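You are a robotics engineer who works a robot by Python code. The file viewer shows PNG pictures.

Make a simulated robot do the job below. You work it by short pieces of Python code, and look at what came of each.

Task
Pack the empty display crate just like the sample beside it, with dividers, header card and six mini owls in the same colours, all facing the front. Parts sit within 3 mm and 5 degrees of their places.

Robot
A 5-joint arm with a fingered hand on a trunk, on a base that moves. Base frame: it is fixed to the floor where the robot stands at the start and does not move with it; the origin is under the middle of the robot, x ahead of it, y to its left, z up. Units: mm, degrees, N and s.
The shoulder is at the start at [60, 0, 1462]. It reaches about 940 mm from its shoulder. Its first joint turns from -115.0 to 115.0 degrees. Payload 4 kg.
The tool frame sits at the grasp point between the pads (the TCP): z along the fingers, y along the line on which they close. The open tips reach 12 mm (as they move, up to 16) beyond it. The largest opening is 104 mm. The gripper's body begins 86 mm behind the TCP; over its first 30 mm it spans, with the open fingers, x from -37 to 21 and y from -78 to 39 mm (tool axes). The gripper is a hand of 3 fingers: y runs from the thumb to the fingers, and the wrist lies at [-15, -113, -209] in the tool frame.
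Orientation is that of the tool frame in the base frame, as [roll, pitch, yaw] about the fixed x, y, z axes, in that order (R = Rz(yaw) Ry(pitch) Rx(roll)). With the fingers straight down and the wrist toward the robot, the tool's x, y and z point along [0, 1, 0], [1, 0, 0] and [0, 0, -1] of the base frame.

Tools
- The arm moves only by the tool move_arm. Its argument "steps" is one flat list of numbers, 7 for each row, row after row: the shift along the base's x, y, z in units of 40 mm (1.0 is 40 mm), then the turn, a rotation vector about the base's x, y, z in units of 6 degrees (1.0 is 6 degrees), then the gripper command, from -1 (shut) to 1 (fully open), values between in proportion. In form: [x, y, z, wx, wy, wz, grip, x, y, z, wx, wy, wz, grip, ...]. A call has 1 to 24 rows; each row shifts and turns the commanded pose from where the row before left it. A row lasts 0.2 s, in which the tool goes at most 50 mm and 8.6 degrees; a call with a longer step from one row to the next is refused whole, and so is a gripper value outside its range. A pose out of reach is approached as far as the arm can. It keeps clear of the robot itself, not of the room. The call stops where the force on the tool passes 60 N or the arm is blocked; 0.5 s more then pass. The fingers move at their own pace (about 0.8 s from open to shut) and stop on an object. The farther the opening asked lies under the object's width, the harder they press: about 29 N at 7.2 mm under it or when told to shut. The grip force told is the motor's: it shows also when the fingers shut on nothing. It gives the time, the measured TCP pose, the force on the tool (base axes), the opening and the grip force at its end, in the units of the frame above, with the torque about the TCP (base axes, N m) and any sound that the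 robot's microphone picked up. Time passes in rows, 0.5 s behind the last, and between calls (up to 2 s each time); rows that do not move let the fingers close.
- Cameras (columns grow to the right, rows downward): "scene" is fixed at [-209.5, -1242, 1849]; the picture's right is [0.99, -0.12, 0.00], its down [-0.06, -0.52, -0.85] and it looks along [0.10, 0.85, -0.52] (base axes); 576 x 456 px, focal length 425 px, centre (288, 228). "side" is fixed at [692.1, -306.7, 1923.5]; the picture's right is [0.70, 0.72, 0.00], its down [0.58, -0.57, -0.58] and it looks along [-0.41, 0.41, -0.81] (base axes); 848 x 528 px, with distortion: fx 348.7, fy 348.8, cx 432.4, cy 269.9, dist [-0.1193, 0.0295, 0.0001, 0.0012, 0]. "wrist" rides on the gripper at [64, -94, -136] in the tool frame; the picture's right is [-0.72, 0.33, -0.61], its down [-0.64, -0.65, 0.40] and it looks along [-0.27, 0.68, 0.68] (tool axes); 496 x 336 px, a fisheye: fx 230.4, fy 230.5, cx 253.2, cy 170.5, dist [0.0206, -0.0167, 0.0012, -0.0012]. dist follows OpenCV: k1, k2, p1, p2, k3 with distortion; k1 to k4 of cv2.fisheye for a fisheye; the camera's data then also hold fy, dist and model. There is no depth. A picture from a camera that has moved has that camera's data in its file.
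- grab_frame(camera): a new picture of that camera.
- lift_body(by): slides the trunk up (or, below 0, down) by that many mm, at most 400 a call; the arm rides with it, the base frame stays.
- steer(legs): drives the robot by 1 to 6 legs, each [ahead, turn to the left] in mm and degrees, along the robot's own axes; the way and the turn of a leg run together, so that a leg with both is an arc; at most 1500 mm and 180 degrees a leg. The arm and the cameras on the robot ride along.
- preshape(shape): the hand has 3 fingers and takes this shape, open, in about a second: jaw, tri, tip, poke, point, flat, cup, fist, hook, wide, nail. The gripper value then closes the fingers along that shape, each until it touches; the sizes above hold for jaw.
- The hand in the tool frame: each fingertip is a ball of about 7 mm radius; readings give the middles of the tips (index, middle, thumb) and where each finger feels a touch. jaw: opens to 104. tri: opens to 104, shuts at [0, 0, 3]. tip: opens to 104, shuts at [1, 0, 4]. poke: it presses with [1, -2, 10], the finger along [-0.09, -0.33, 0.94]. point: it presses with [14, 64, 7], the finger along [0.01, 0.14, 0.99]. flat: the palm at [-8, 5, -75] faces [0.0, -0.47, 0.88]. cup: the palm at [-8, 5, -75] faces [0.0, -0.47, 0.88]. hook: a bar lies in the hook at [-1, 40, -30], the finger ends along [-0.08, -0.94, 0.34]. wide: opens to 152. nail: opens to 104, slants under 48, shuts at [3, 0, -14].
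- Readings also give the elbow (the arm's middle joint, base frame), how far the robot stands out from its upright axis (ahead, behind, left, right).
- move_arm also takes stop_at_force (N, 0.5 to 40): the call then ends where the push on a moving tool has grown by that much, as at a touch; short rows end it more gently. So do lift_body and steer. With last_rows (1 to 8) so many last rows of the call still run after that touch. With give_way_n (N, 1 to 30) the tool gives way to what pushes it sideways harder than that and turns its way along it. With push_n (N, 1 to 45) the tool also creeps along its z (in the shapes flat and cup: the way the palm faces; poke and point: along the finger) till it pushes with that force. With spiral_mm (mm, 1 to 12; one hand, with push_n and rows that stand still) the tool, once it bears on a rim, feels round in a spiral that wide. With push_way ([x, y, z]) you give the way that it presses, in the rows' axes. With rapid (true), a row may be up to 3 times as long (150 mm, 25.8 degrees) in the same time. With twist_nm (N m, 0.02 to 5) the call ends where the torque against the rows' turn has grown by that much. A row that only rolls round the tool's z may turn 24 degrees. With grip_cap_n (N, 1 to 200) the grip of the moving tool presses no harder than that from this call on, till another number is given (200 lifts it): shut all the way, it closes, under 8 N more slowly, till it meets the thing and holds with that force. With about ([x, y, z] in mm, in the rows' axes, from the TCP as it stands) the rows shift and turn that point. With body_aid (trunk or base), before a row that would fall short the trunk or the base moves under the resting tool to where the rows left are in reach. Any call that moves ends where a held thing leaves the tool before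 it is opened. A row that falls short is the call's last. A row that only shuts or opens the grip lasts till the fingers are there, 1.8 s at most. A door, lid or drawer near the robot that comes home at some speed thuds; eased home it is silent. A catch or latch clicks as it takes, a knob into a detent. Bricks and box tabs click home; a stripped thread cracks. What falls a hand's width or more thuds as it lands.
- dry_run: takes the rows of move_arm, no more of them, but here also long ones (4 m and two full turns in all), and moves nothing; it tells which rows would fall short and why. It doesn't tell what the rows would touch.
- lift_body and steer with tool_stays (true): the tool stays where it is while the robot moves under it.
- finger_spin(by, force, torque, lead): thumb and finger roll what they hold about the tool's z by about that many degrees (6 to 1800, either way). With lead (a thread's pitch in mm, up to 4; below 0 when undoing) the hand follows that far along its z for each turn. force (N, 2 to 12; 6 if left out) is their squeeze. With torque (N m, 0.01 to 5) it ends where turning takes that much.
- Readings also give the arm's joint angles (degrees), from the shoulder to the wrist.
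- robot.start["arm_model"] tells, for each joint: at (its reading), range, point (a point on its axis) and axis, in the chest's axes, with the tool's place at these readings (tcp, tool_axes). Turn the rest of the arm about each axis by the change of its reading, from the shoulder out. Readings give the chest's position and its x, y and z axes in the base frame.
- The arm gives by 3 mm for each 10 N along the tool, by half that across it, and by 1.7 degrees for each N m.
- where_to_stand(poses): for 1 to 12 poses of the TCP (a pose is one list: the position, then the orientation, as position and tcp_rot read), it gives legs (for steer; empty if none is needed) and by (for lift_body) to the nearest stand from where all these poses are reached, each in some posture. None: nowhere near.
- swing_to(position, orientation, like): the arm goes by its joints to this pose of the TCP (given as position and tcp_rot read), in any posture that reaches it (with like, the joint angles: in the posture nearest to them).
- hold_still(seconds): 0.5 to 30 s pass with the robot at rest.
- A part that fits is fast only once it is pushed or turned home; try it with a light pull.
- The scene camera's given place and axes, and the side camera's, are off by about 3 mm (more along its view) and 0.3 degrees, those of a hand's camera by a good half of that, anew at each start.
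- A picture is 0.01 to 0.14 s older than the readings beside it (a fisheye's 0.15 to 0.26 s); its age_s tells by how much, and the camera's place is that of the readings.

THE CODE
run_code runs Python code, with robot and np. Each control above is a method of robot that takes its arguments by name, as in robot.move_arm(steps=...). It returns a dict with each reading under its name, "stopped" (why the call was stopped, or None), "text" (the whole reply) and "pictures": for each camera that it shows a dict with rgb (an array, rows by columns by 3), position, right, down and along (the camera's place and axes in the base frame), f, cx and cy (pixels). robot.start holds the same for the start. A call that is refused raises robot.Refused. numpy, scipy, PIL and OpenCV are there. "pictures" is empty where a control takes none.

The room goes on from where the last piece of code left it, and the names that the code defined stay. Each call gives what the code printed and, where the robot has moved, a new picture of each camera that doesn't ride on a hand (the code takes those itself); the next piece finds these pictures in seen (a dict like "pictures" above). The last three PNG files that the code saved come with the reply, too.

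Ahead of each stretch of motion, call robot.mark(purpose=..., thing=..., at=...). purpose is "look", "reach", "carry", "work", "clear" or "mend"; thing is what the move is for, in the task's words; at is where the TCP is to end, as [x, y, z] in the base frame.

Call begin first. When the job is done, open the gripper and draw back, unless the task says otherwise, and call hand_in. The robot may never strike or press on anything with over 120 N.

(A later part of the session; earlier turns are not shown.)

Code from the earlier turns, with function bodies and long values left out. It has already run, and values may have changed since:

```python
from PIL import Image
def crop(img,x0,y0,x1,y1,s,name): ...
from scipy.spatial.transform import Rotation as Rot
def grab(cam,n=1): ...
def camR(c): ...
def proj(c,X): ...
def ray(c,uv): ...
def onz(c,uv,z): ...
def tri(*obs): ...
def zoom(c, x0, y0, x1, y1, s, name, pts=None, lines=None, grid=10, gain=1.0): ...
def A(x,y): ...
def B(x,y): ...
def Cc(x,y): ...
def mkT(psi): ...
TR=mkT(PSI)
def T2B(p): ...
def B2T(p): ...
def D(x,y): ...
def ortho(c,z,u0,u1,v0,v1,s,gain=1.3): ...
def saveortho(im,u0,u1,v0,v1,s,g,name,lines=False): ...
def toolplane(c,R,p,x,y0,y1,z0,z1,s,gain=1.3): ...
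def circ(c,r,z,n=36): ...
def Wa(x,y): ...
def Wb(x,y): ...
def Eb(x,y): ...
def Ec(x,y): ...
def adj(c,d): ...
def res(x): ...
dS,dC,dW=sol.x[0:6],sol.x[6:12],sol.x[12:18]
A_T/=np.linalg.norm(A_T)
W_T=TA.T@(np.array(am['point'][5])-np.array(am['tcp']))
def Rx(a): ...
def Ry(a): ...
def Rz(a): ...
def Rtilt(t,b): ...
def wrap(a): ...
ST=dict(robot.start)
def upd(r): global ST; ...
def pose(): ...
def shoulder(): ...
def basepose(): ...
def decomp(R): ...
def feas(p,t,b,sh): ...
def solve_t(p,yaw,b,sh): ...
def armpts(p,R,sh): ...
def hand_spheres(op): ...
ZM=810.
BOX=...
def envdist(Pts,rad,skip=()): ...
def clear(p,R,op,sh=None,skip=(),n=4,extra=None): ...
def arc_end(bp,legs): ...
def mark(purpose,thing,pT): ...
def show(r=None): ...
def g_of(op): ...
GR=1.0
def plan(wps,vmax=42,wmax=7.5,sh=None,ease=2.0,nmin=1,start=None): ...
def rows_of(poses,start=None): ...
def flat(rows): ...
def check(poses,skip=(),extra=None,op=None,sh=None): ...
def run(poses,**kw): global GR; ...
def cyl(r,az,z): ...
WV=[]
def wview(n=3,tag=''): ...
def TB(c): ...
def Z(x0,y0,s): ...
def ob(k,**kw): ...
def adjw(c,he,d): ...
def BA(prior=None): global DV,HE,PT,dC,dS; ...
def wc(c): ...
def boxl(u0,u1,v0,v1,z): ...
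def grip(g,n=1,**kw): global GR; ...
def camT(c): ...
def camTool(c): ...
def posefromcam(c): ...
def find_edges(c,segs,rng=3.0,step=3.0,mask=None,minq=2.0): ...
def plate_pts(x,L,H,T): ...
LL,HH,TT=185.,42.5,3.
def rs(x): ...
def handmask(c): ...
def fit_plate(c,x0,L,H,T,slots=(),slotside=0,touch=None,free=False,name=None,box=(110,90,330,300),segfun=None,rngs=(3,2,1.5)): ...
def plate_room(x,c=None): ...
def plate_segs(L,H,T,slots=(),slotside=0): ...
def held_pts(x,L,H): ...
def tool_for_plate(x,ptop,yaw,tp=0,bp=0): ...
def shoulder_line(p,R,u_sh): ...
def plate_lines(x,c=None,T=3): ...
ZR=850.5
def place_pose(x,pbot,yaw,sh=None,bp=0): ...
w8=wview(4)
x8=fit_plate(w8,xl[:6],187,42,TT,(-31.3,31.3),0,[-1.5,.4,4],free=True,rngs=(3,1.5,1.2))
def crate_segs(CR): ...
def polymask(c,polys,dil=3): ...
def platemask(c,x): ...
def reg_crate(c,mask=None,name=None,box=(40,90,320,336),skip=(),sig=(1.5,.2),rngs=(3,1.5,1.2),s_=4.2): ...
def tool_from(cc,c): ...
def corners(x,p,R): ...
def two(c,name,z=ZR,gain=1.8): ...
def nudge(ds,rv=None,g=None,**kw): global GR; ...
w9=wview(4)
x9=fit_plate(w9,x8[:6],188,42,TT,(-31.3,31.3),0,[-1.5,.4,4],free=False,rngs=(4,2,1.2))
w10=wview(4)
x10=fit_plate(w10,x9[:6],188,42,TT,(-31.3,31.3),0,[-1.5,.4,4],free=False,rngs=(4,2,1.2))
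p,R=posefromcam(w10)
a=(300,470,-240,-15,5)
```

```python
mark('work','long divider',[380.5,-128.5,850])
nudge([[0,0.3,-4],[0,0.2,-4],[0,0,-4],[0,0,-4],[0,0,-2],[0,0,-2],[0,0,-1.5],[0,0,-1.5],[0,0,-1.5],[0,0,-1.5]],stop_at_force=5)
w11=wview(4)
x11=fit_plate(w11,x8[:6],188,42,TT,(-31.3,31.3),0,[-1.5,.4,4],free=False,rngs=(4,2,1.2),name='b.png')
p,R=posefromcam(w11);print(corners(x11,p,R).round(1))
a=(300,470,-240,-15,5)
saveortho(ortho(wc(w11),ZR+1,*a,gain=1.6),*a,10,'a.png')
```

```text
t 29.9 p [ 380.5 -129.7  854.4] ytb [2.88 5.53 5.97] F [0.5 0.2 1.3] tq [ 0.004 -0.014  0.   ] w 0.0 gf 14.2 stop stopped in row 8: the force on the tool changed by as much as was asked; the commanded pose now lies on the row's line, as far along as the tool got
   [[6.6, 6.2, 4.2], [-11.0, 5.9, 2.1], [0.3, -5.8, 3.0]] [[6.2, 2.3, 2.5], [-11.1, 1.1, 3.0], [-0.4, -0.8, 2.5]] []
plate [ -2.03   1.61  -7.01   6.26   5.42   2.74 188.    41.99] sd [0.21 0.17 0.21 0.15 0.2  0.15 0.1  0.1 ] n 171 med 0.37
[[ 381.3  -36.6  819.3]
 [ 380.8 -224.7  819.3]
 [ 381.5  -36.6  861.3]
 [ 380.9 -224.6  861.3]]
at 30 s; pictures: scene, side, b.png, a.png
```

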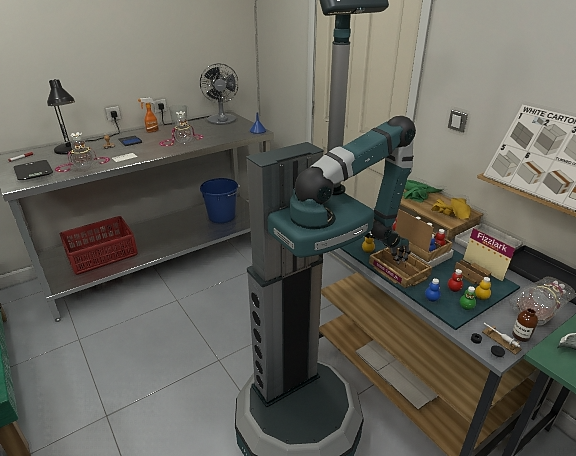

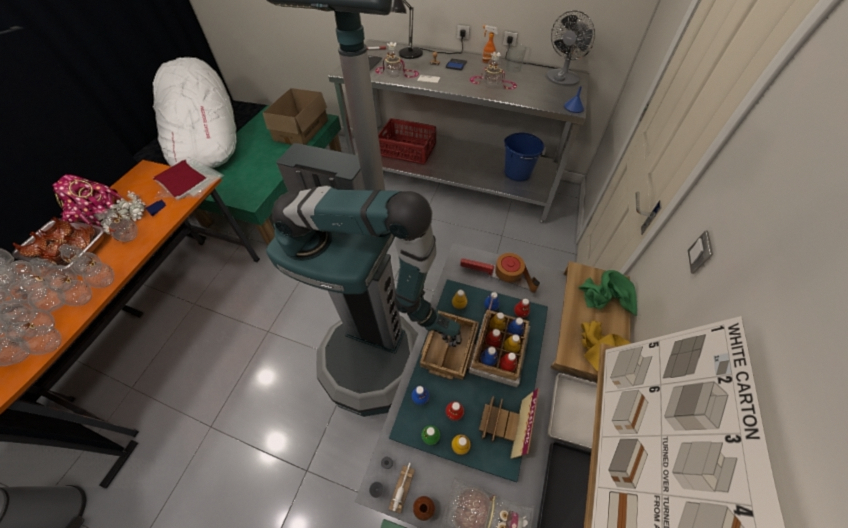

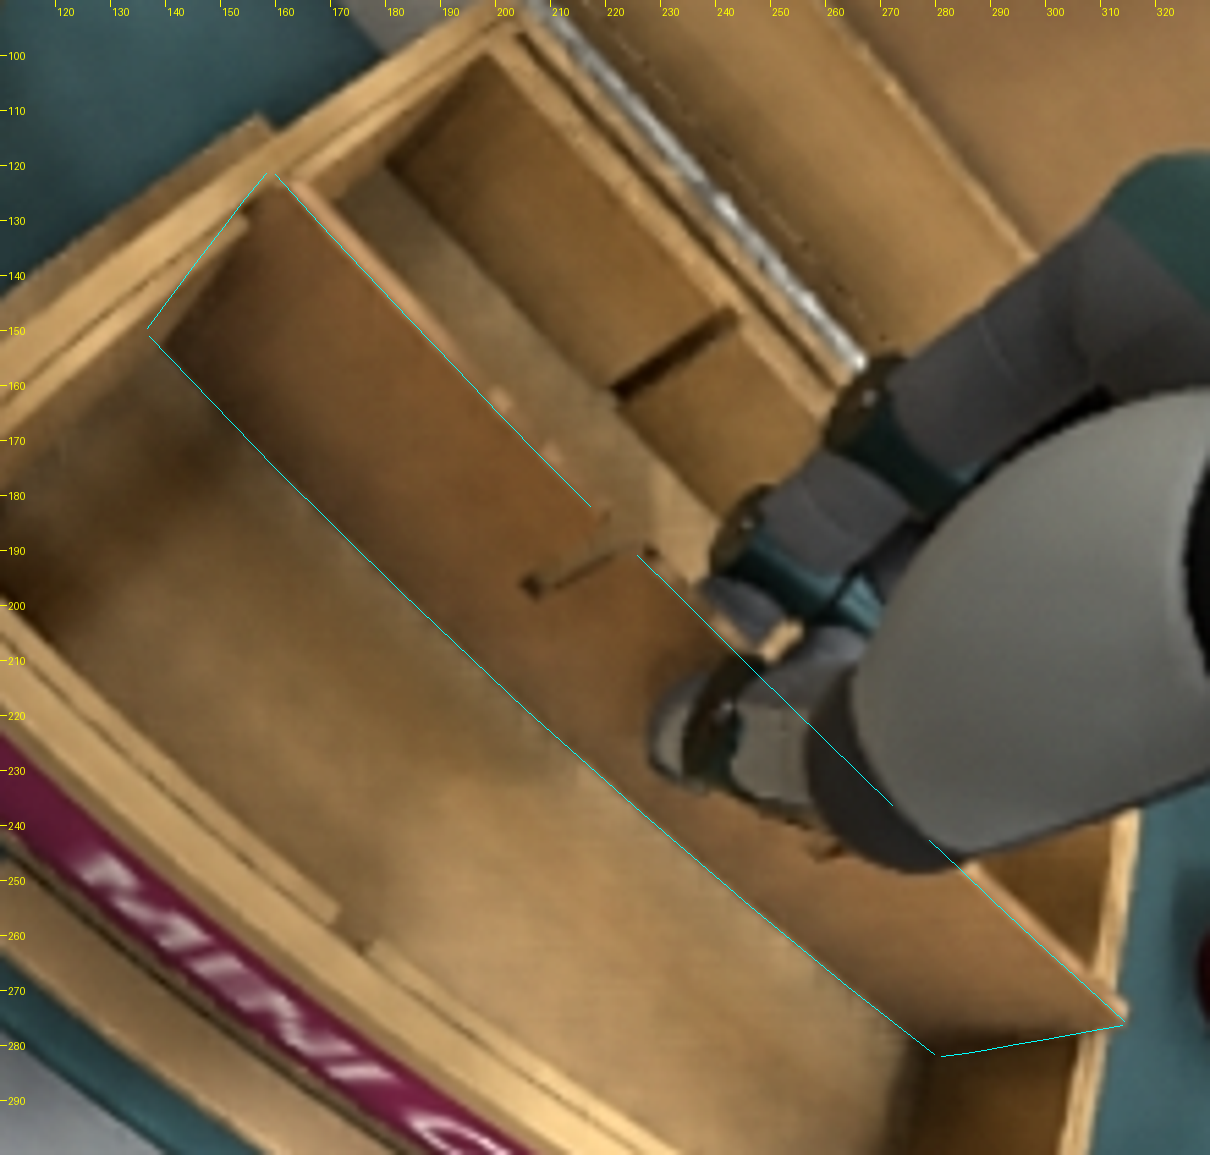

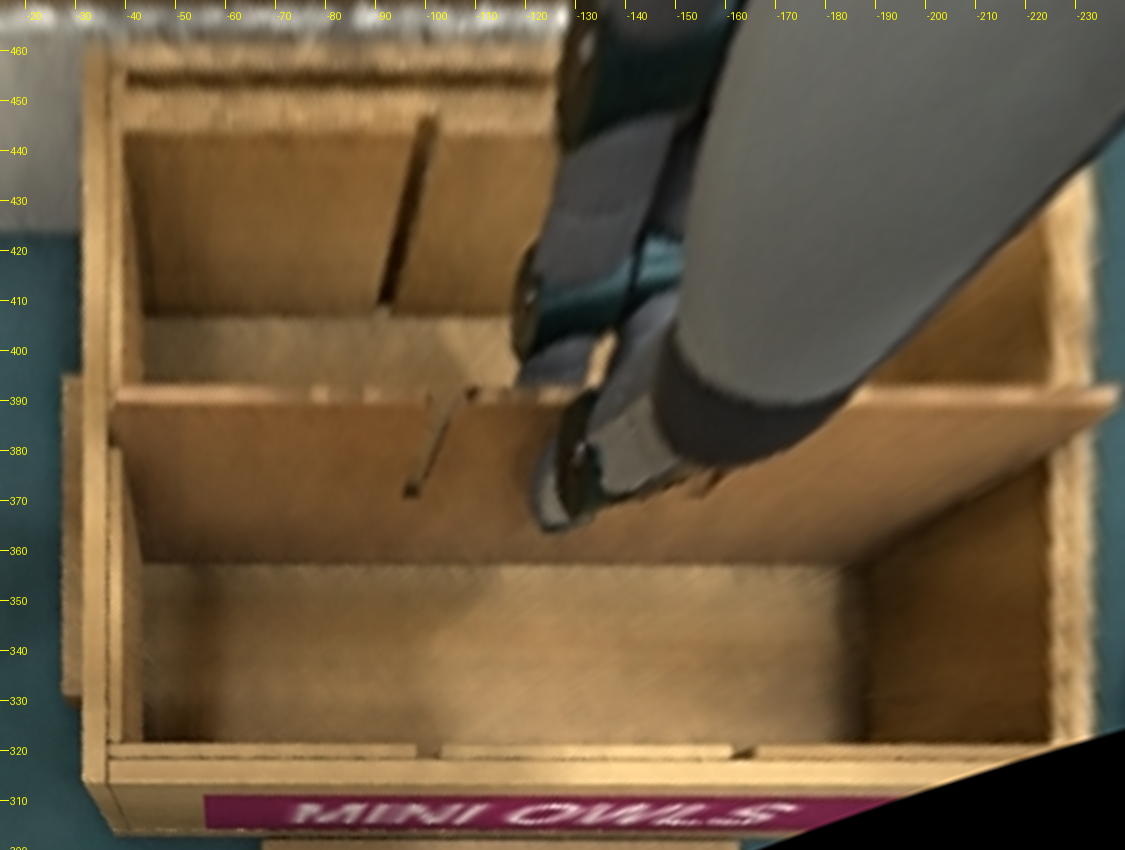

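```python
def hand_spheres(op):
    k=op/104.;S=[]
    def cap(a,b,r0,r1,nm,n=5):
        for s in np.linspace(0,1,n): S.append((np.array(a)*(1-s)+np.array(b)*s,r0*(1-s)+r1*s,nm))
    yt=7.3+op/2
    for x0,x1,dy in((8,6,-4),(-15,-11,0)):
        P_=[(x0,30,-90),((x0+x1)/2,37+dy+26*k,-31-10*k),(x1,19+dy/2+45*k,-9-5*k),(x1,yt,4)]
        cap(P_[0],P_[1],10,10,'finger');cap(P_[1],P_[2],10,8.5,'finger',5);cap(P_[2],P_[3],8.5,7,'tip',4)
    P_=[(-3,-25,-95),(0,-28-10*k,-50),(0,-15.5-36*k,-15),(0,-yt,3)]
    cap(P_[0],P_[1],20,14,'thumb');cap(P_[1],P_[2],11,9,'thumb',7);cap(P_[2],P_[3],9,7,'ttip',5)
    for x in(-17,3): cap((x,20,-102),(x,-55,-125),20,21,'palm',6)
    cap(W_T,W_T+A_T*85,45,40,'wrist')
    cap((15,-75,-150),(64,-94,-136),6,6,'cam');S.append((np.array([66,-99,-141.]),22,'cam'))
    return np.array([s[0] for s in S]),np.array([s[1] for s in S]),[s[2] for s in S]
BOX['longin']=(379.5,382.5,-222,-34,ZM,859.5);BOX['rack']=(543,665,-365,-283,ZM,829)
BOX.update({'hdr0':(655.5,662,-413,-235,ZM,870),'hdr1':(657,665,-413,-235,870,915),'hdr2':(658.5,669,-413,-235,915,963)})
for b in(0,-6,-10):
  for vs in(50,100,150):
    sh=np.array([-48,vs,1293.]);p=np.array([588,-354,848.]);t=solve_t(p,0,b,sh);R,yaw,rad=feas(p,t,b,sh)
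    out=[]
    for bh in(0,b*.6):
        Rq=Rz(90)@Rtilt(t,bh);q=np.array([412,-96.3,852.]);v=shoulder_line(q,Rq,-5);out.append((round(v),round(armpts(q,Rq,np.array([-5,v,1293.]))[2])))
    print(b,vs,'t',round(t,1),'wd',round(armpts(p,R,sh)[2]),clear(p,R,10,sh,skip=('s2',),n=6),out)
q=np.array([412,-96.3,852.]);print(clear(q,Rz(90)@Rtilt(32,-3),14,n=6))
```

```text
0 50 t 27.5 wd 663 [(0.1, 's1', 'thumb'), (5.7, 'rack', 'tip'), (19.5, 'hdr1', 'finger'), (20.6, 'hdr0', 'finger'), (22.8, 'shdr', 'cam'), (24.7, 'mat', 'tip')] [(-753, 685), (-753, 685)]
0 100 t 31.2 wd 684 [(-0.2, 's1', 'thumb'), (5.5, 'rack', 'tip'), (17.2, 'shdr', 'cam'), (19.5, 'hdr1', 'finger'), (20.5, 'hdr0', 'finger'), (23.9, 'sowls', 'cam')] [(-678, 623), (-678, 623)]
0 150 t 34.9 wd 707 [(-0.5, 's1', 'thumb'), (5.3, 'rack', 'tip'), (10.4, 'shdr', 'arm'), (16.1, 'sample', 'cam'), (18.7, 'sowls', 'cam'), (19.5, 'hdr1', 'finger')] [(-618, 575), (-618, 575)]
-6 50 t 23.7 wd 680 [(2.0, 's1', 'ttip'), (4.7, 'rack', 'tip'), (15.9, 'hdr0', 'finger'), (16.1, 'hdr1', 'finger'), (20.1, 'hdr2', 'palm'), (23.7, 'mat', 'tip')] [(-861, 777), (-797, 732)]
-6 100 t 26.8 wd 702 [(1.9, 's1', 'ttip'), (4.5, 'rack', 'tip'), (15.9, 'hdr0', 'finger'), (16.1, 'hdr1', 'finger'), (20.3, 'hdr2', 'palm'), (23.5, 'mat', 'tip')] [(-772, 700), (-717, 664)]
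-6 150 t 30.0 wd 725 [(1.8, 's1', 'ttip'), (4.3, 'rack', 'tip'), (15.9, 'hdr0', 'finger'), (16.1, 'hdr1', 'finger'), (20.5, 'hdr2', 'palm'), (21.7, 'shdr', 'cam')] [(-700, 640), (-651, 610)]
-10 50 t 20.9 wd 694 [(3.4, 's1', 'ttip'), (4.1, 'rack', 'tip'), (13.2, 'hdr0', 'finger'), (13.2, 'hdr2', 'palm'), (14.0, 'hdr1', 'finger'), (23.1, 'mat', 'tip')] [(-964, 868), (-840, 778)]
-10 100 t 23.6 wd 716 [(3.2, 's1', 'ttip'), (3.9, 'rack', 'tip'), (13.2, 'hdr0', 'finger'), (13.4, 'hdr2', 'palm'), (14.1, 'hdr1', 'finger'), (22.9, 'mat', 'tip')] [(-862, 778), (-754, 703)]
-10 150 t 26.5 wd 739 [(3.1, 's1', 'ttip'), (3.7, 'rack', 'tip'), (13.2, 'hdr0', 'finger'), (13.6, 'hdr2', 'palm'), (14.1, 'hdr1', 'finger'), (22.7, 'mat', 'tip')] [(-779, 706), (-685, 644)]
[(4.1, 'longin', 'finger'), (12.6, 'crB', 'tip'), (20.7, 'crL', 'finger'), (27.7, 'mat', 'tip'), (39.6, 'sample', 'tip'), (47.6, 'shdr', 'tip')]
at 30 s; pictures: none, as the robot has not moved
```

```python
p,R=pose();_,t_,b_=decomp(R)
mark('clear','long divider',[385,-135,1090])
g12=g_of(11)
nudge([[0,0,0],[0,0,1],[0,0,10],[0,0,25],[0,-1,40],[1,-2,45],[1,-2,45],[1,-2,40],[1,-1,22],[0,0,8]],rv=[(0,0)]*4+[(1,-1)]*6,g=g12)
w12=wview(3)
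mark('reach','short divider',[588,-354,848])
d=105-shoulder()[1]
upd(robot.steer(legs=[[-d,0]]));show();print(basepose(),shoulder())
w13=wview(3)
zoom(w12,0,0,496,336,2.4,'a.png',grid=20,gain=1.2);zoom(w13,0,0,496,336,2.4,'b.png',grid=20,gain=1.2)
```

```text
t 33.0 p [ 384.  -138.2 1087.7] ytb [11.3 11.7  0. ] F [-0.5  0.6  0. ] tq [-0.004  0.014 -0.01 ] w 11.7 gf 0.0 stop None
   [[5.5, 12.4, 4.0], [-11.2, 13.9, 3.3], [0.6, -14.6, 3.4]] None []
t 35.0 p [ 390.3   83.  1086.8] ytb [11.4 11.8 -0. ] F [0.  0.9 0. ] tq [-0.054  0.006  0.02 ] w 11.7 gf 0.1 stop None
[-44.00720361 162.92911351 -91.2       ] [ -47.81922238  107.10985758 1293.454     ]
at 35 s; pictures: scene, side, a.png, b.png
```

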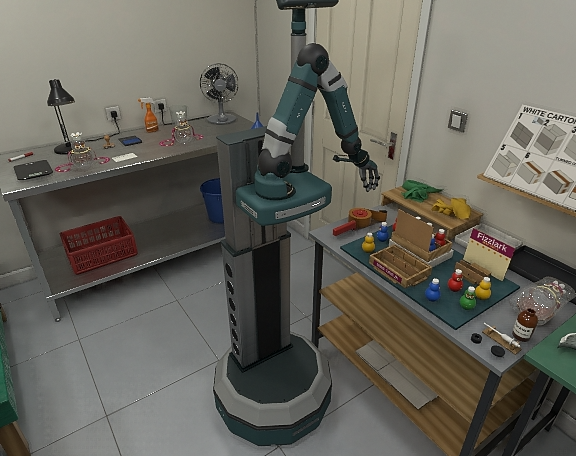

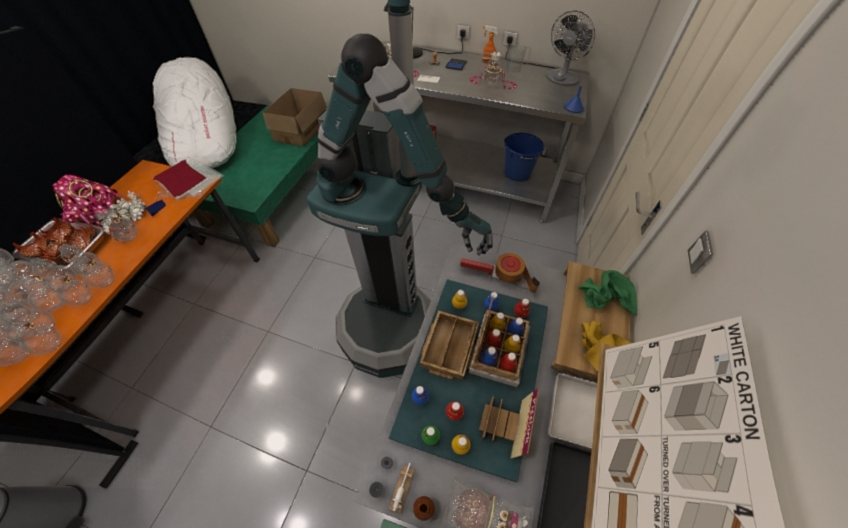

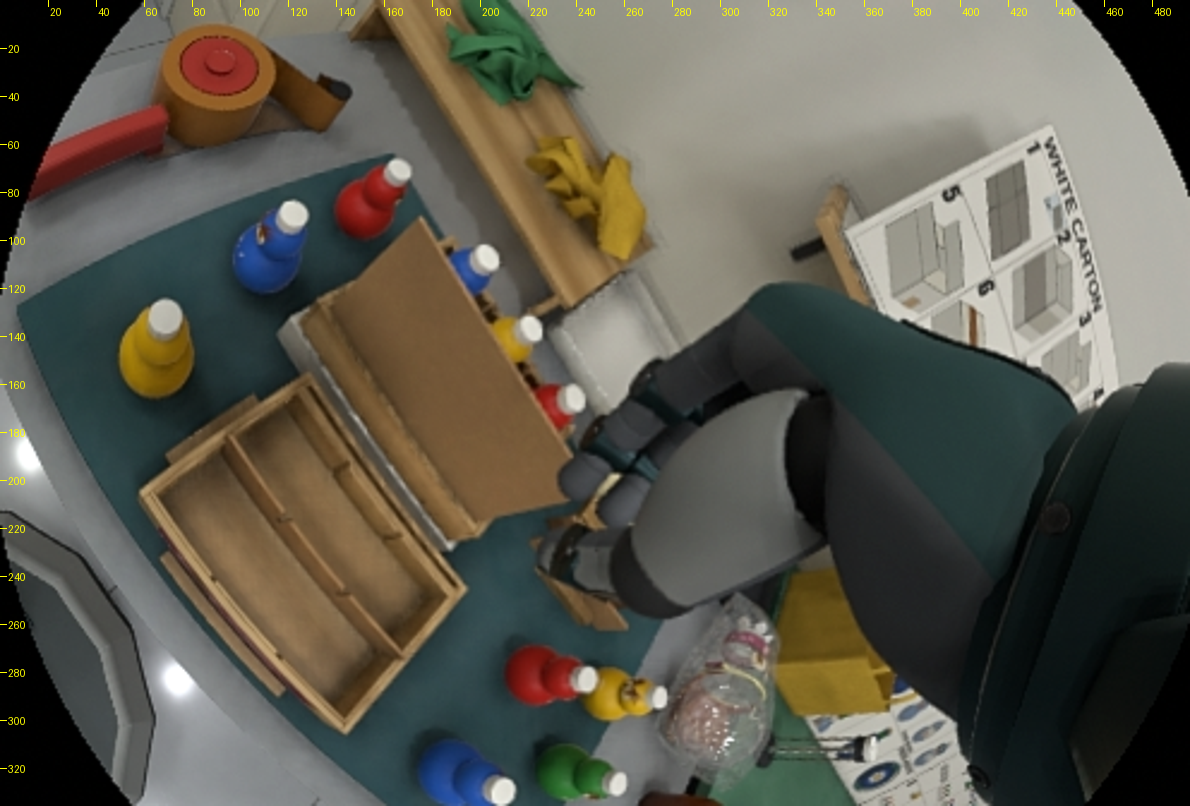

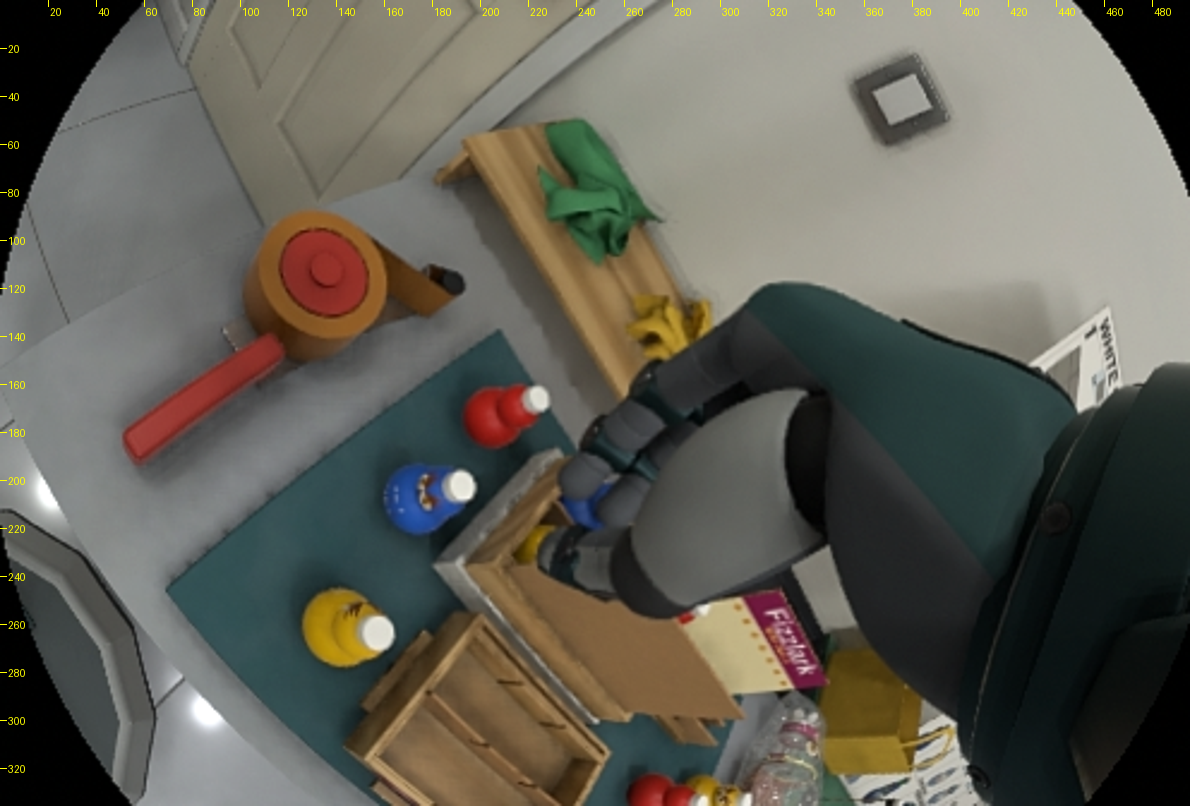

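```python
sh=shoulder()
for dz in(-70,-100,-130):
    s2=sh+[0,0,dz];pg=np.array([588,-354,848.]);t=solve_t(pg,0,-3,s2);R,yaw,rad=feas(pg,t,-3,s2)
    print(dz,round(t,1),armpts(pg,R,s2)[2:],clear(pg,R,10,s2,skip=('s2',),n=8))
tS=t;bS=-3
ps=plan([[420,-120,1095,20,0,g12],[500,-270,1080,27,-2,g12],[580,-354,1040,tS,bS,g12]],vmax=44)
check(ps);print(robot.dry_run(steps=flat(rows_of(ps)))['text'])
print(clear(ps[-1][0]-[0,0,100],ps[-1][1],11,sh-[0,0,100]))
```

```text
-70 29.5 (np.float64(673.5112143575492), np.float64(16.07543153998846)) [(1.0, 's1', 'ttip'), (4.9, 'rack', 'tip'), (17.8, 'hdr1', 'finger'), (18.1, 'hdr0', 'finger'), (20.8, 'shdr', 'cam'), (23.9, 'hdr2', 'finger'), (23.9, 'mat', 'tip'), (25.5, 'sowls', 'cam')]
-100 29.5 (np.float64(666.1044158877514), np.float64(16.44878147400111)) [(1.0, 's1', 'ttip'), (4.9, 'rack', 'tip'), (17.8, 'hdr1', 'finger'), (18.1, 'hdr0', 'finger'), (20.8, 'shdr', 'cam'), (23.9, 'hdr2', 'finger'), (23.9, 'mat', 'tip'), (25.5, 'sowls', 'cam')]
-130 29.5 (np.float64(659.9794162433737), np.float64(17.41575291393801)) [(1.0, 's1', 'ttip'), (4.9, 'rack', 'tip'), (17.8, 'hdr1', 'finger'), (18.1, 'hdr0', 'finger'), (20.8, 'shdr', 'cam'), (23.9, 'hdr2', 'finger'), (23.9, 'mat', 'tip'), (25.5, 'sowls', 'cam')]
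14 rows; clearance [(74.7, 'shdr', 'tip', 7), (89.2, 'hdr2', 'tip', 13), (127.4, 'hdr1', 'tip', 13), (134.2, 'sowls', 'tip', 7), (147.3, 'yelR', 'ttip', 13), (154.8, 'redR', 'ttip', 11)] wrist dist 645
every row is in reach
fingertips at the last pose, as now bent (base frame): [[686.0, -38.0, 1034.0], [694.0, -50.0, 1043.0], [666.0, -54.0, 1039.0]]
[(28.1, 'hdr2', 'finger'), (29.4, 'shdr', 'cam'), (51.6, 'hdr1', 'finger'), (70.4, 's2', 'tip')]
at 35 s; pictures: scene, side
```

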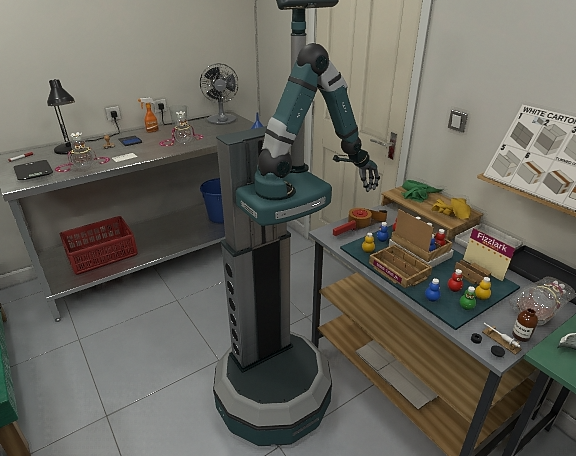

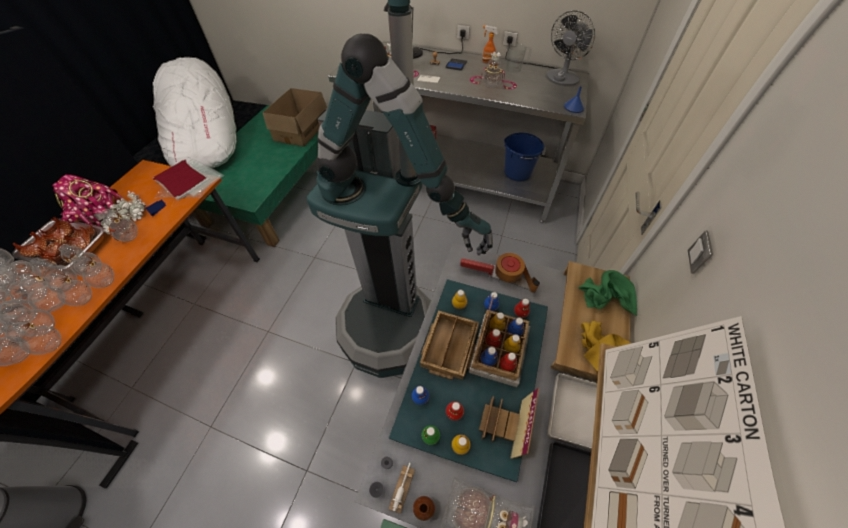

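```python
run(ps)
upd(robot.lift_body(by=-105));show();print(shoulder())
w14=wview(3)
zoom(wc(w14),100,130,340,336,5,'a.png',gain=1.6,lines=[boxl(559,562,-385,-261,855.5),boxl(588.5,591.5,-385,-262,855.5)],pts=[T2B(PT['dot2']),T2B(PT['dot1'])])
S4=grab('side',3);zoom(adj(S4,dS),420,330,550,470,8,'b.png',gain=1.5)
```

```text
t 38.3 p [ 576.  -356.6 1040.7] ytb [-0.66 29.35 -3.31] F [-0.2 -0.2  0.9] tq [ 0.031 -0.027  0.05 ] w 11.7 gf 0.0 stop None
  err [-4.  -2.6  0.7] [ 0.18  0.31 -0.33]
t 40.2 p [ 577.  -355.4  936.4] ytb [-0.41 29.35 -3.05] F [ 0.1  0.2 -0.7] tq [-0.027 -0.031 -0.01 ] w 11.7 gf 0.0 stop None
[ -47.69672928  106.9258265  1188.406     ]
at 40 s; pictures: scene, side, a.png, b.png
```

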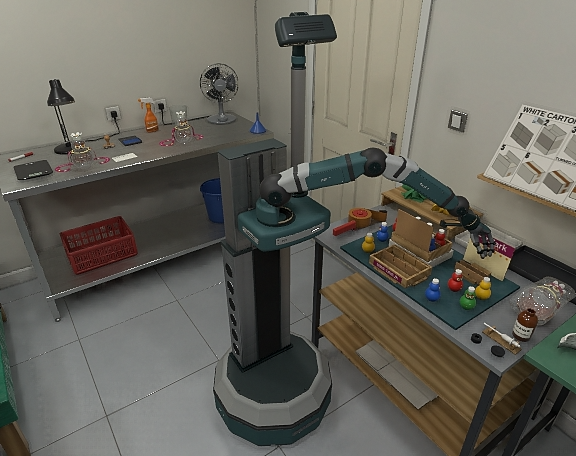

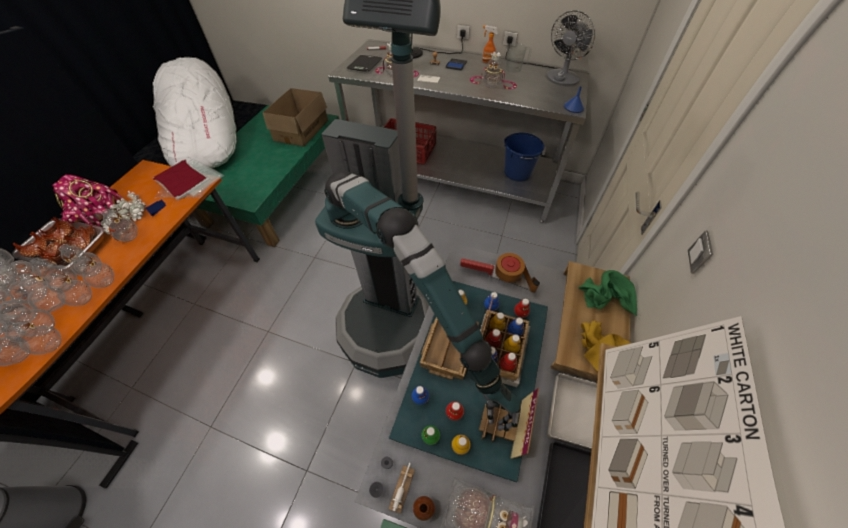

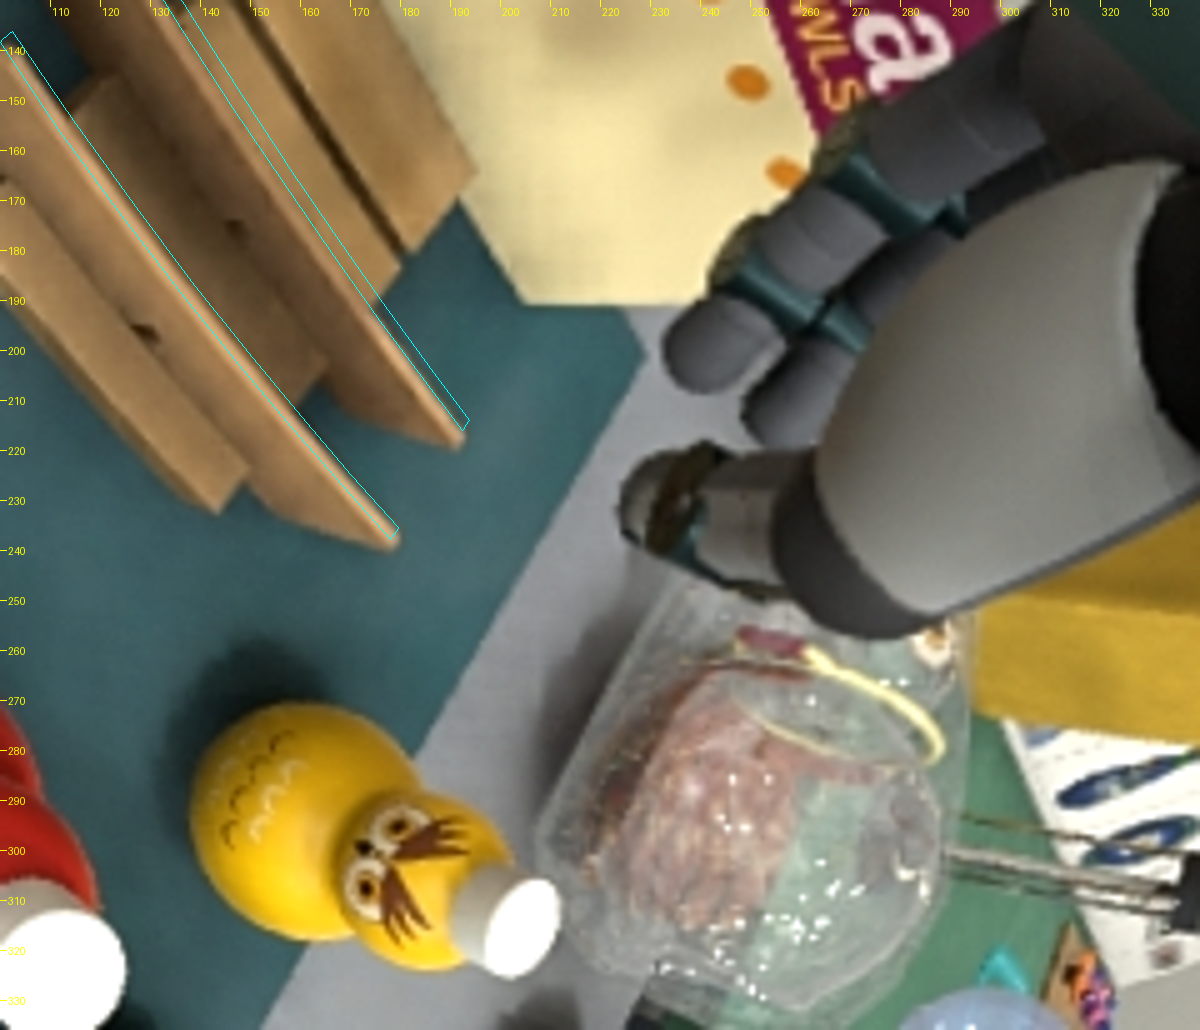

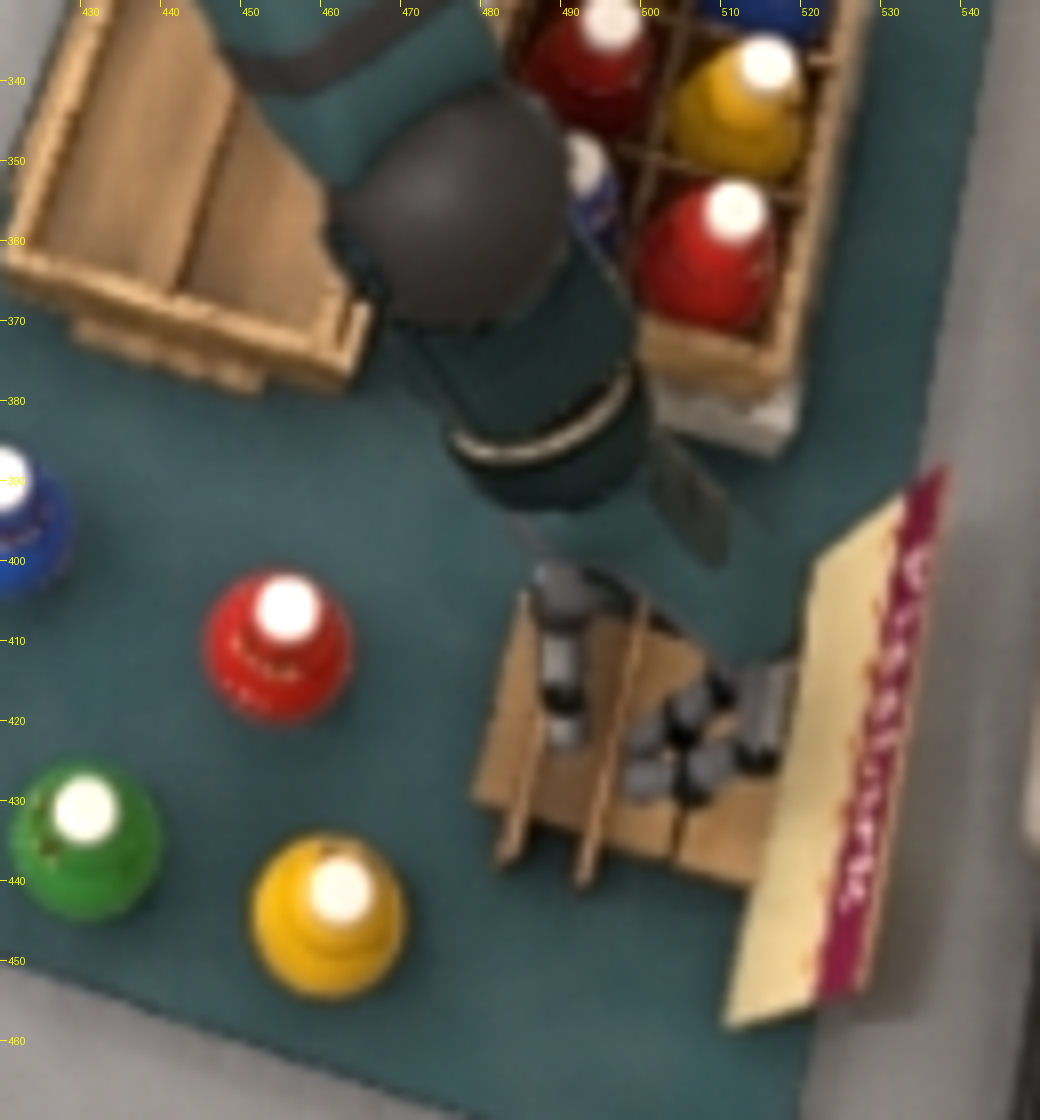

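```python
for w in WV[6:]: print(w['pose'][0].round(1),(posefromcam(w)[0]-w['pose'][0]).round(1))
def sync(c):
    "take the later reading that came with a wrist picture"
    p,R=posefromcam(c);ST['position']=list(T2B(p));ST['tcp_rot']=list(Rot.from_matrix(TR@R).as_euler('xyz',degrees=True))
sync(w14)
BOX['s2']=(585.3,590,-386,-262,ZM,855.5)
sh=shoulder();pg=np.array([587.6,-355.5,848.5]);bS=-4;tS=solve_t(pg,0,bS,sh);print(tS)
ps=plan([[586,-355.5,900,tS,bS,g12],[587.6,-355.5,874,tS,bS,g12]],vmax=20)
check(ps);run(ps)
w15=wview(3);Rb,pb=TB(w15);print(posefromcam(w15)[0])
zoom(wc(w15),100,90,320,300,5.5,'a.png',gain=1.6,lines=[boxl(558.3,561.3,-386,-261,855.5),boxl(585.3,588.3,-386.5,-262,855.5)])
```

```text
[ 380.6 -318.5  974.7] [-1.4  1.1  1.2]
[ 380.6 -318.5  974.7] [-1.4  1.1  1.2]
[ 383.5 -170.9  976.4] [ 0.6 -1.7 -0.7]
[ 380.1 -129.3  891.1] [-0.5  0.5  0.5]
[ 379.7 -127.   877.9] [ 0.4 -0.4  0.8]
[ 380.7 -129.2  870.7] [-0.6  1.9  1.2]
[ 380.5 -129.7  854.4] [-0.3  0.3 -0.4]
[ 384.  -138.2 1087.7] [0.1 1.5 0.7]
[ 390.3   83.  1086.8] [-1.3  0.2  1.1]
[ 577.  -355.4  936.4] [-0.2 -0.6  1.4]
28.896478482100687
6 rows; clearance [(8.0, 's2', 'tip', 5), (14.0, 's1', 'ttip', 5), (17.4, 'hdr1', 'finger', 4), (19.4, 'hdr2', 'finger', 4), (22.8, 'shdr', 'cam', 2)] wrist dist 664
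t 41.7 p [ 587.3 -354.8  872. ] ytb [ 0.03 28.87 -3.94] F [ 0.3  0.5 -0.4] tq [-0.031  0.027 -0.01 ] w 11.7 gf 0.0 stop None
  err [-0.3  0.7 -2. ] [ 0.02 -0.06  0.03]
[ 586.74451549 -355.32904905  872.17748074]
at 42 s; pictures: scene, side, a.png
```

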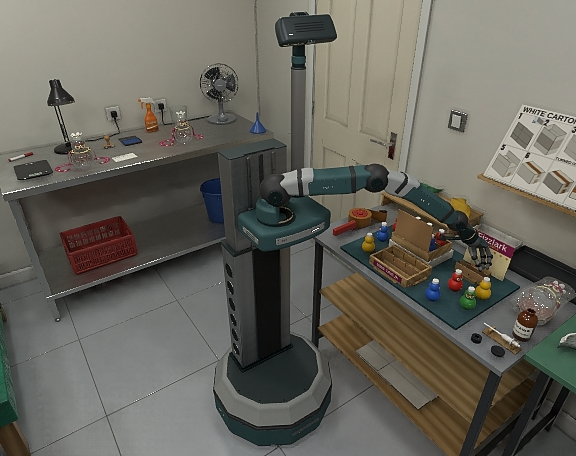

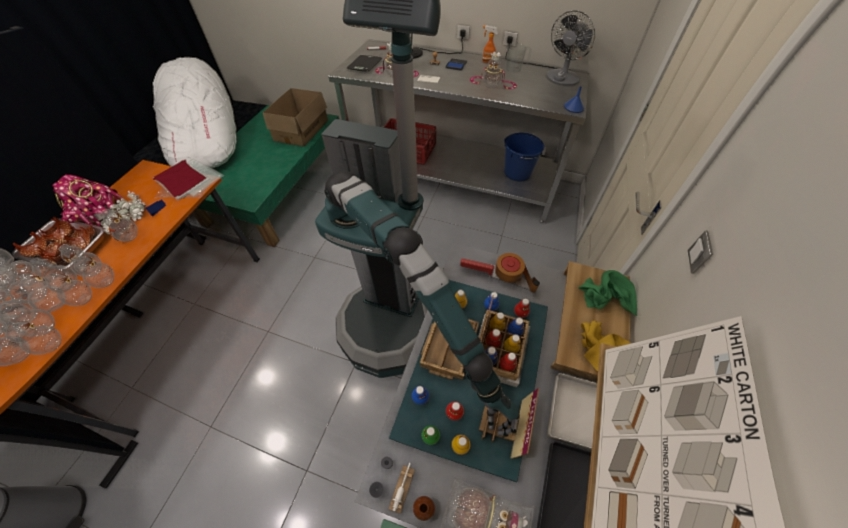

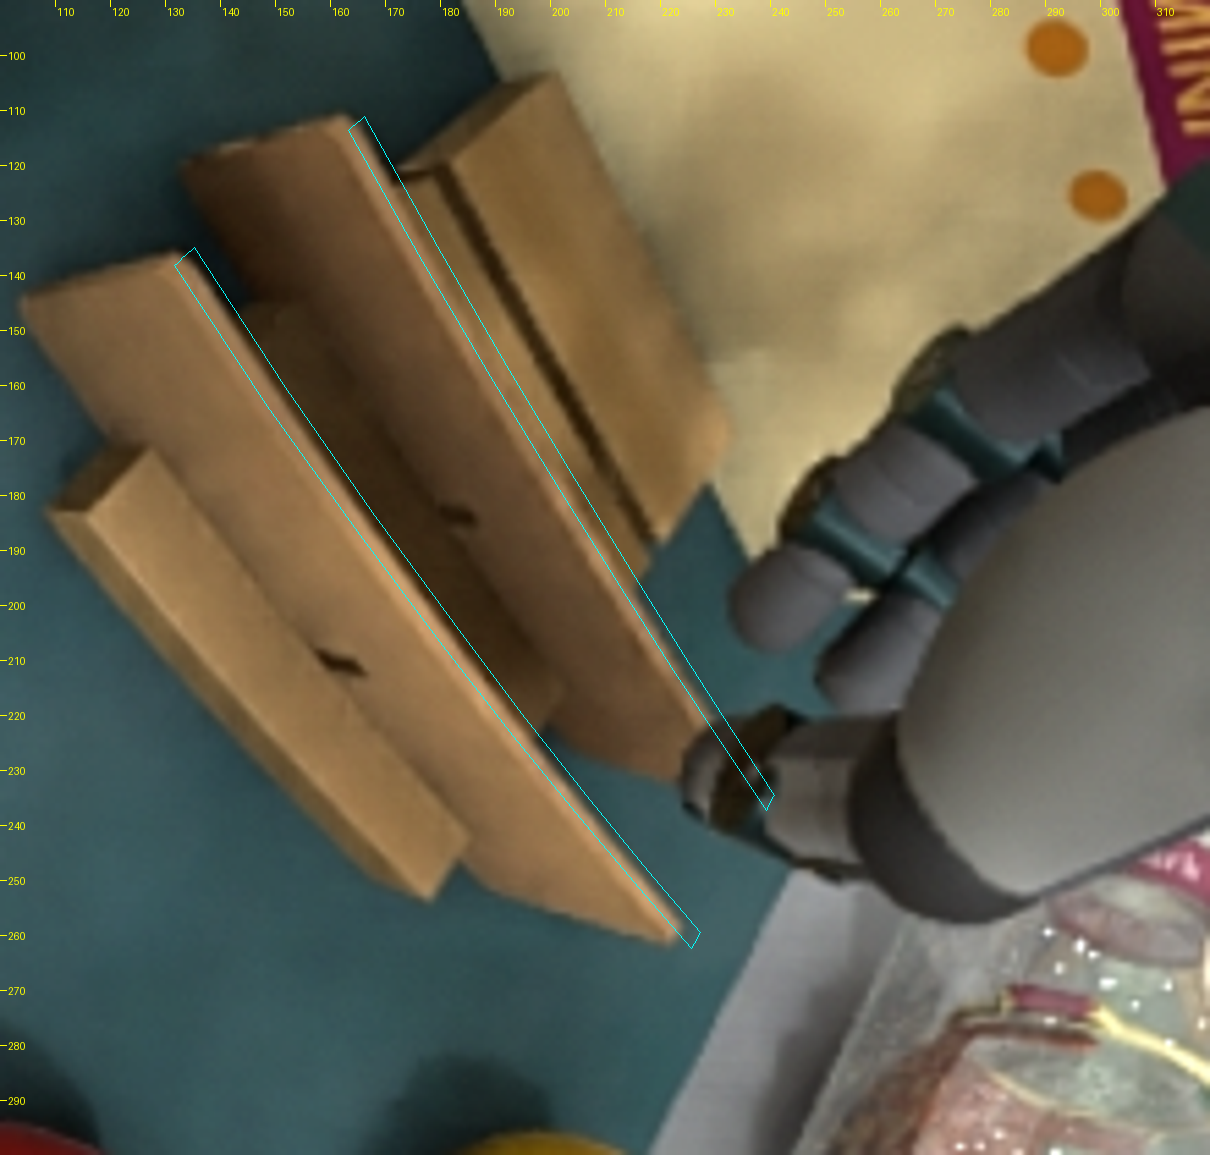

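```python
EST=[np.array([587.4,-355.5,873.7]),ps[-1][1]]
def rawpose(): return B2T(ST['position']),TR.T@Rot.from_euler('xyz',ST['tcp_rot'],degrees=True).as_matrix()
def pose(): return EST[0].copy(),EST[1].copy()
def blend(p,R,k):
    global EST
    EST=[EST[0]+k*(p-EST[0]),Rot.from_rotvec(k*Rot.from_matrix(R@EST[1].T).as_rotvec()).as_matrix()@EST[1]]
def show(r=None):
    p,R=rawpose();print('t',ST['time_s'],'p',p.round(1),'est',EST[0].round(1),'ytb',np.round(decomp(R),2),'F',B2T(ST['wrist_force']).round(1),'w',ST['gripper_width'],'gf',ST['grip_force'],'stop',ST['stopped'])
def upd(r):
    global ST
    ST=dict(ST);ST.pop('touch',None);ST.update({k:v for k,v in r.items() if k!='pictures'});return r
def after(r,p,R):
    global EST
    upd(r);EST=[np.array(p,float),R];q,Q=rawpose()
    blend(q,Q,1.0 if (r['stopped'] or np.linalg.norm(q-p)>5) else 0.25);show()
    keys=('time_s','position','tcp_rot','wrist_force','torque','gripper_width','grip_force','shape','fingertips','touch','joint','elbow','trunk','robot x','stands','chest')
    ex=[l for l in r['text'].split('\n') if not l.startswith(keys)]
    print('  ',r['fingertips'],r.get('touch'),ex);return r
def run(poses,**kw):
    global GR
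    rows=rows_of(poses);assert len(rows)<=24,len(rows)
    r=robot.move_arm(steps=flat(rows),**kw);GR=poses[-1][2];return after(r,poses[-1][0],poses[-1][1])
def nudge(ds,rv=None,g=None,**kw):
    global GR
    p,R=pose();_,t,b=decomp(R);sh=shoulder();R=feas(p,t,b,sh)[0];rows=[]
    for i,d in enumerate(ds):
        d=np.array(d,float);dt,db=(0,0) if rv is None else rv[i]
        p=p+d;t+=dt;b+=db;R2=feas(p,t,b,sh)[0];dv=Rot.from_matrix(R2@R.T).as_rotvec();R=R2
        gi=GR if g is None else (g[i] if np.ndim(g) else g)
        rows.append(list(T2B(d)/40)+list(np.degrees(T2B(dv))/6)+[gi])
    r=robot.move_arm(steps=flat(rows),**kw);GR=gi;return after(r,p,R)
def grip(g,n=1,**kw): return nudge([[0,0,0]]*n,g=g,**kw)
def drive(legs,**kw):
    r=upd(robot.steer(legs=legs,**kw));blend(*rawpose(),1.0);show();print('  base',basepose().round(1),shoulder().round(1),r['fingertips'],r.get('touch'));return r
def trunk(by):
    global EST
    r=upd(robot.lift_body(by=by));EST[0]=EST[0]+[0,0,by];blend(*rawpose(),.4);show();return r
def wview(n=3,tag='',k=0.3):
    c=grab('wrist',n);blend(*posefromcam(c),k);c['pose']=pose();c['tips']=np.array(ST['fingertips']);c['tag']=tag;WV.append(c);return c
def we(c):
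    "wrist camera at the filtered tool pose"
    p,R=c['pose'];ct=camTool(c);c=dict(c);c['position']=T2B(p+R@ct['position'])
    for k in('right','down','along'): c[k]=T2B(R@ct[k])
    return c
r=nudge([[0,0,-4],[0,0,-5],[0,0,-5],[0,0,-5],[0,0,-4],[0,0,-2.2]],stop_at_force=4)
if not r['stopped']:
    grip(-1,2,grip_cap_n=20)
    mark('carry','short divider',[412,-96.3,853])
    nudge([[0,0,3],[0,0,6],[0,0,9],[0,0,9],[0,0,6]],stop_at_force=14)
w16=wview(3)
zoom(w16,100,90,320,300,5.5,'a.png',gain=1.6)
```

```text
t 43.2 p [ 587.4 -354.4  846.4] est [ 587.4 -355.2  848. ] ytb [ 0.03 28.87 -3.94] F [-0.2  0.7 -0.2] w 11.7 gf 0.1 stop None
   [[5.5, 12.4, 4.0], [-11.2, 13.9, 3.3], [0.6, -14.6, 3.4]] None []
t 45.1 p [ 587.8 -355.8  847.1] est [ 587.5 -355.4  847.8] ytb [-0.04 29.07 -3.67] F [ 4.1 -1.5  0. ] w 0.0 gf 19.9 stop None
   [[8.4, 7.6, 4.6], [-10.7, 5.9, 3.8], [1.0, -5.5, 2.8]] [[7.1, 3.1, 5.0], [-10.7, 1.7, 4.3], [1.0, -1.2, 3.3]] ['mean force: [0.72, 0.57, 0.14]']
t 47.6 p [ 587.3 -354.7  879.8] est [ 587.5 -355.2  880.5] ytb [-2.000e-02  2.887e+01 -3.850e+00] F [0.1 0.7 0.1] w 0.0 gf 19.8 stop None
   [[8.5, 5.5, 4.3], [-11.2, 7.3, 4.3], [1.0, -5.5, 2.8]] [[7.7, 1.8, 4.1], [-11.8, 2.4, 4.0], [1.4, -1.2, 2.3]] []
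at 48 s; pictures: scene, side, a.png
```

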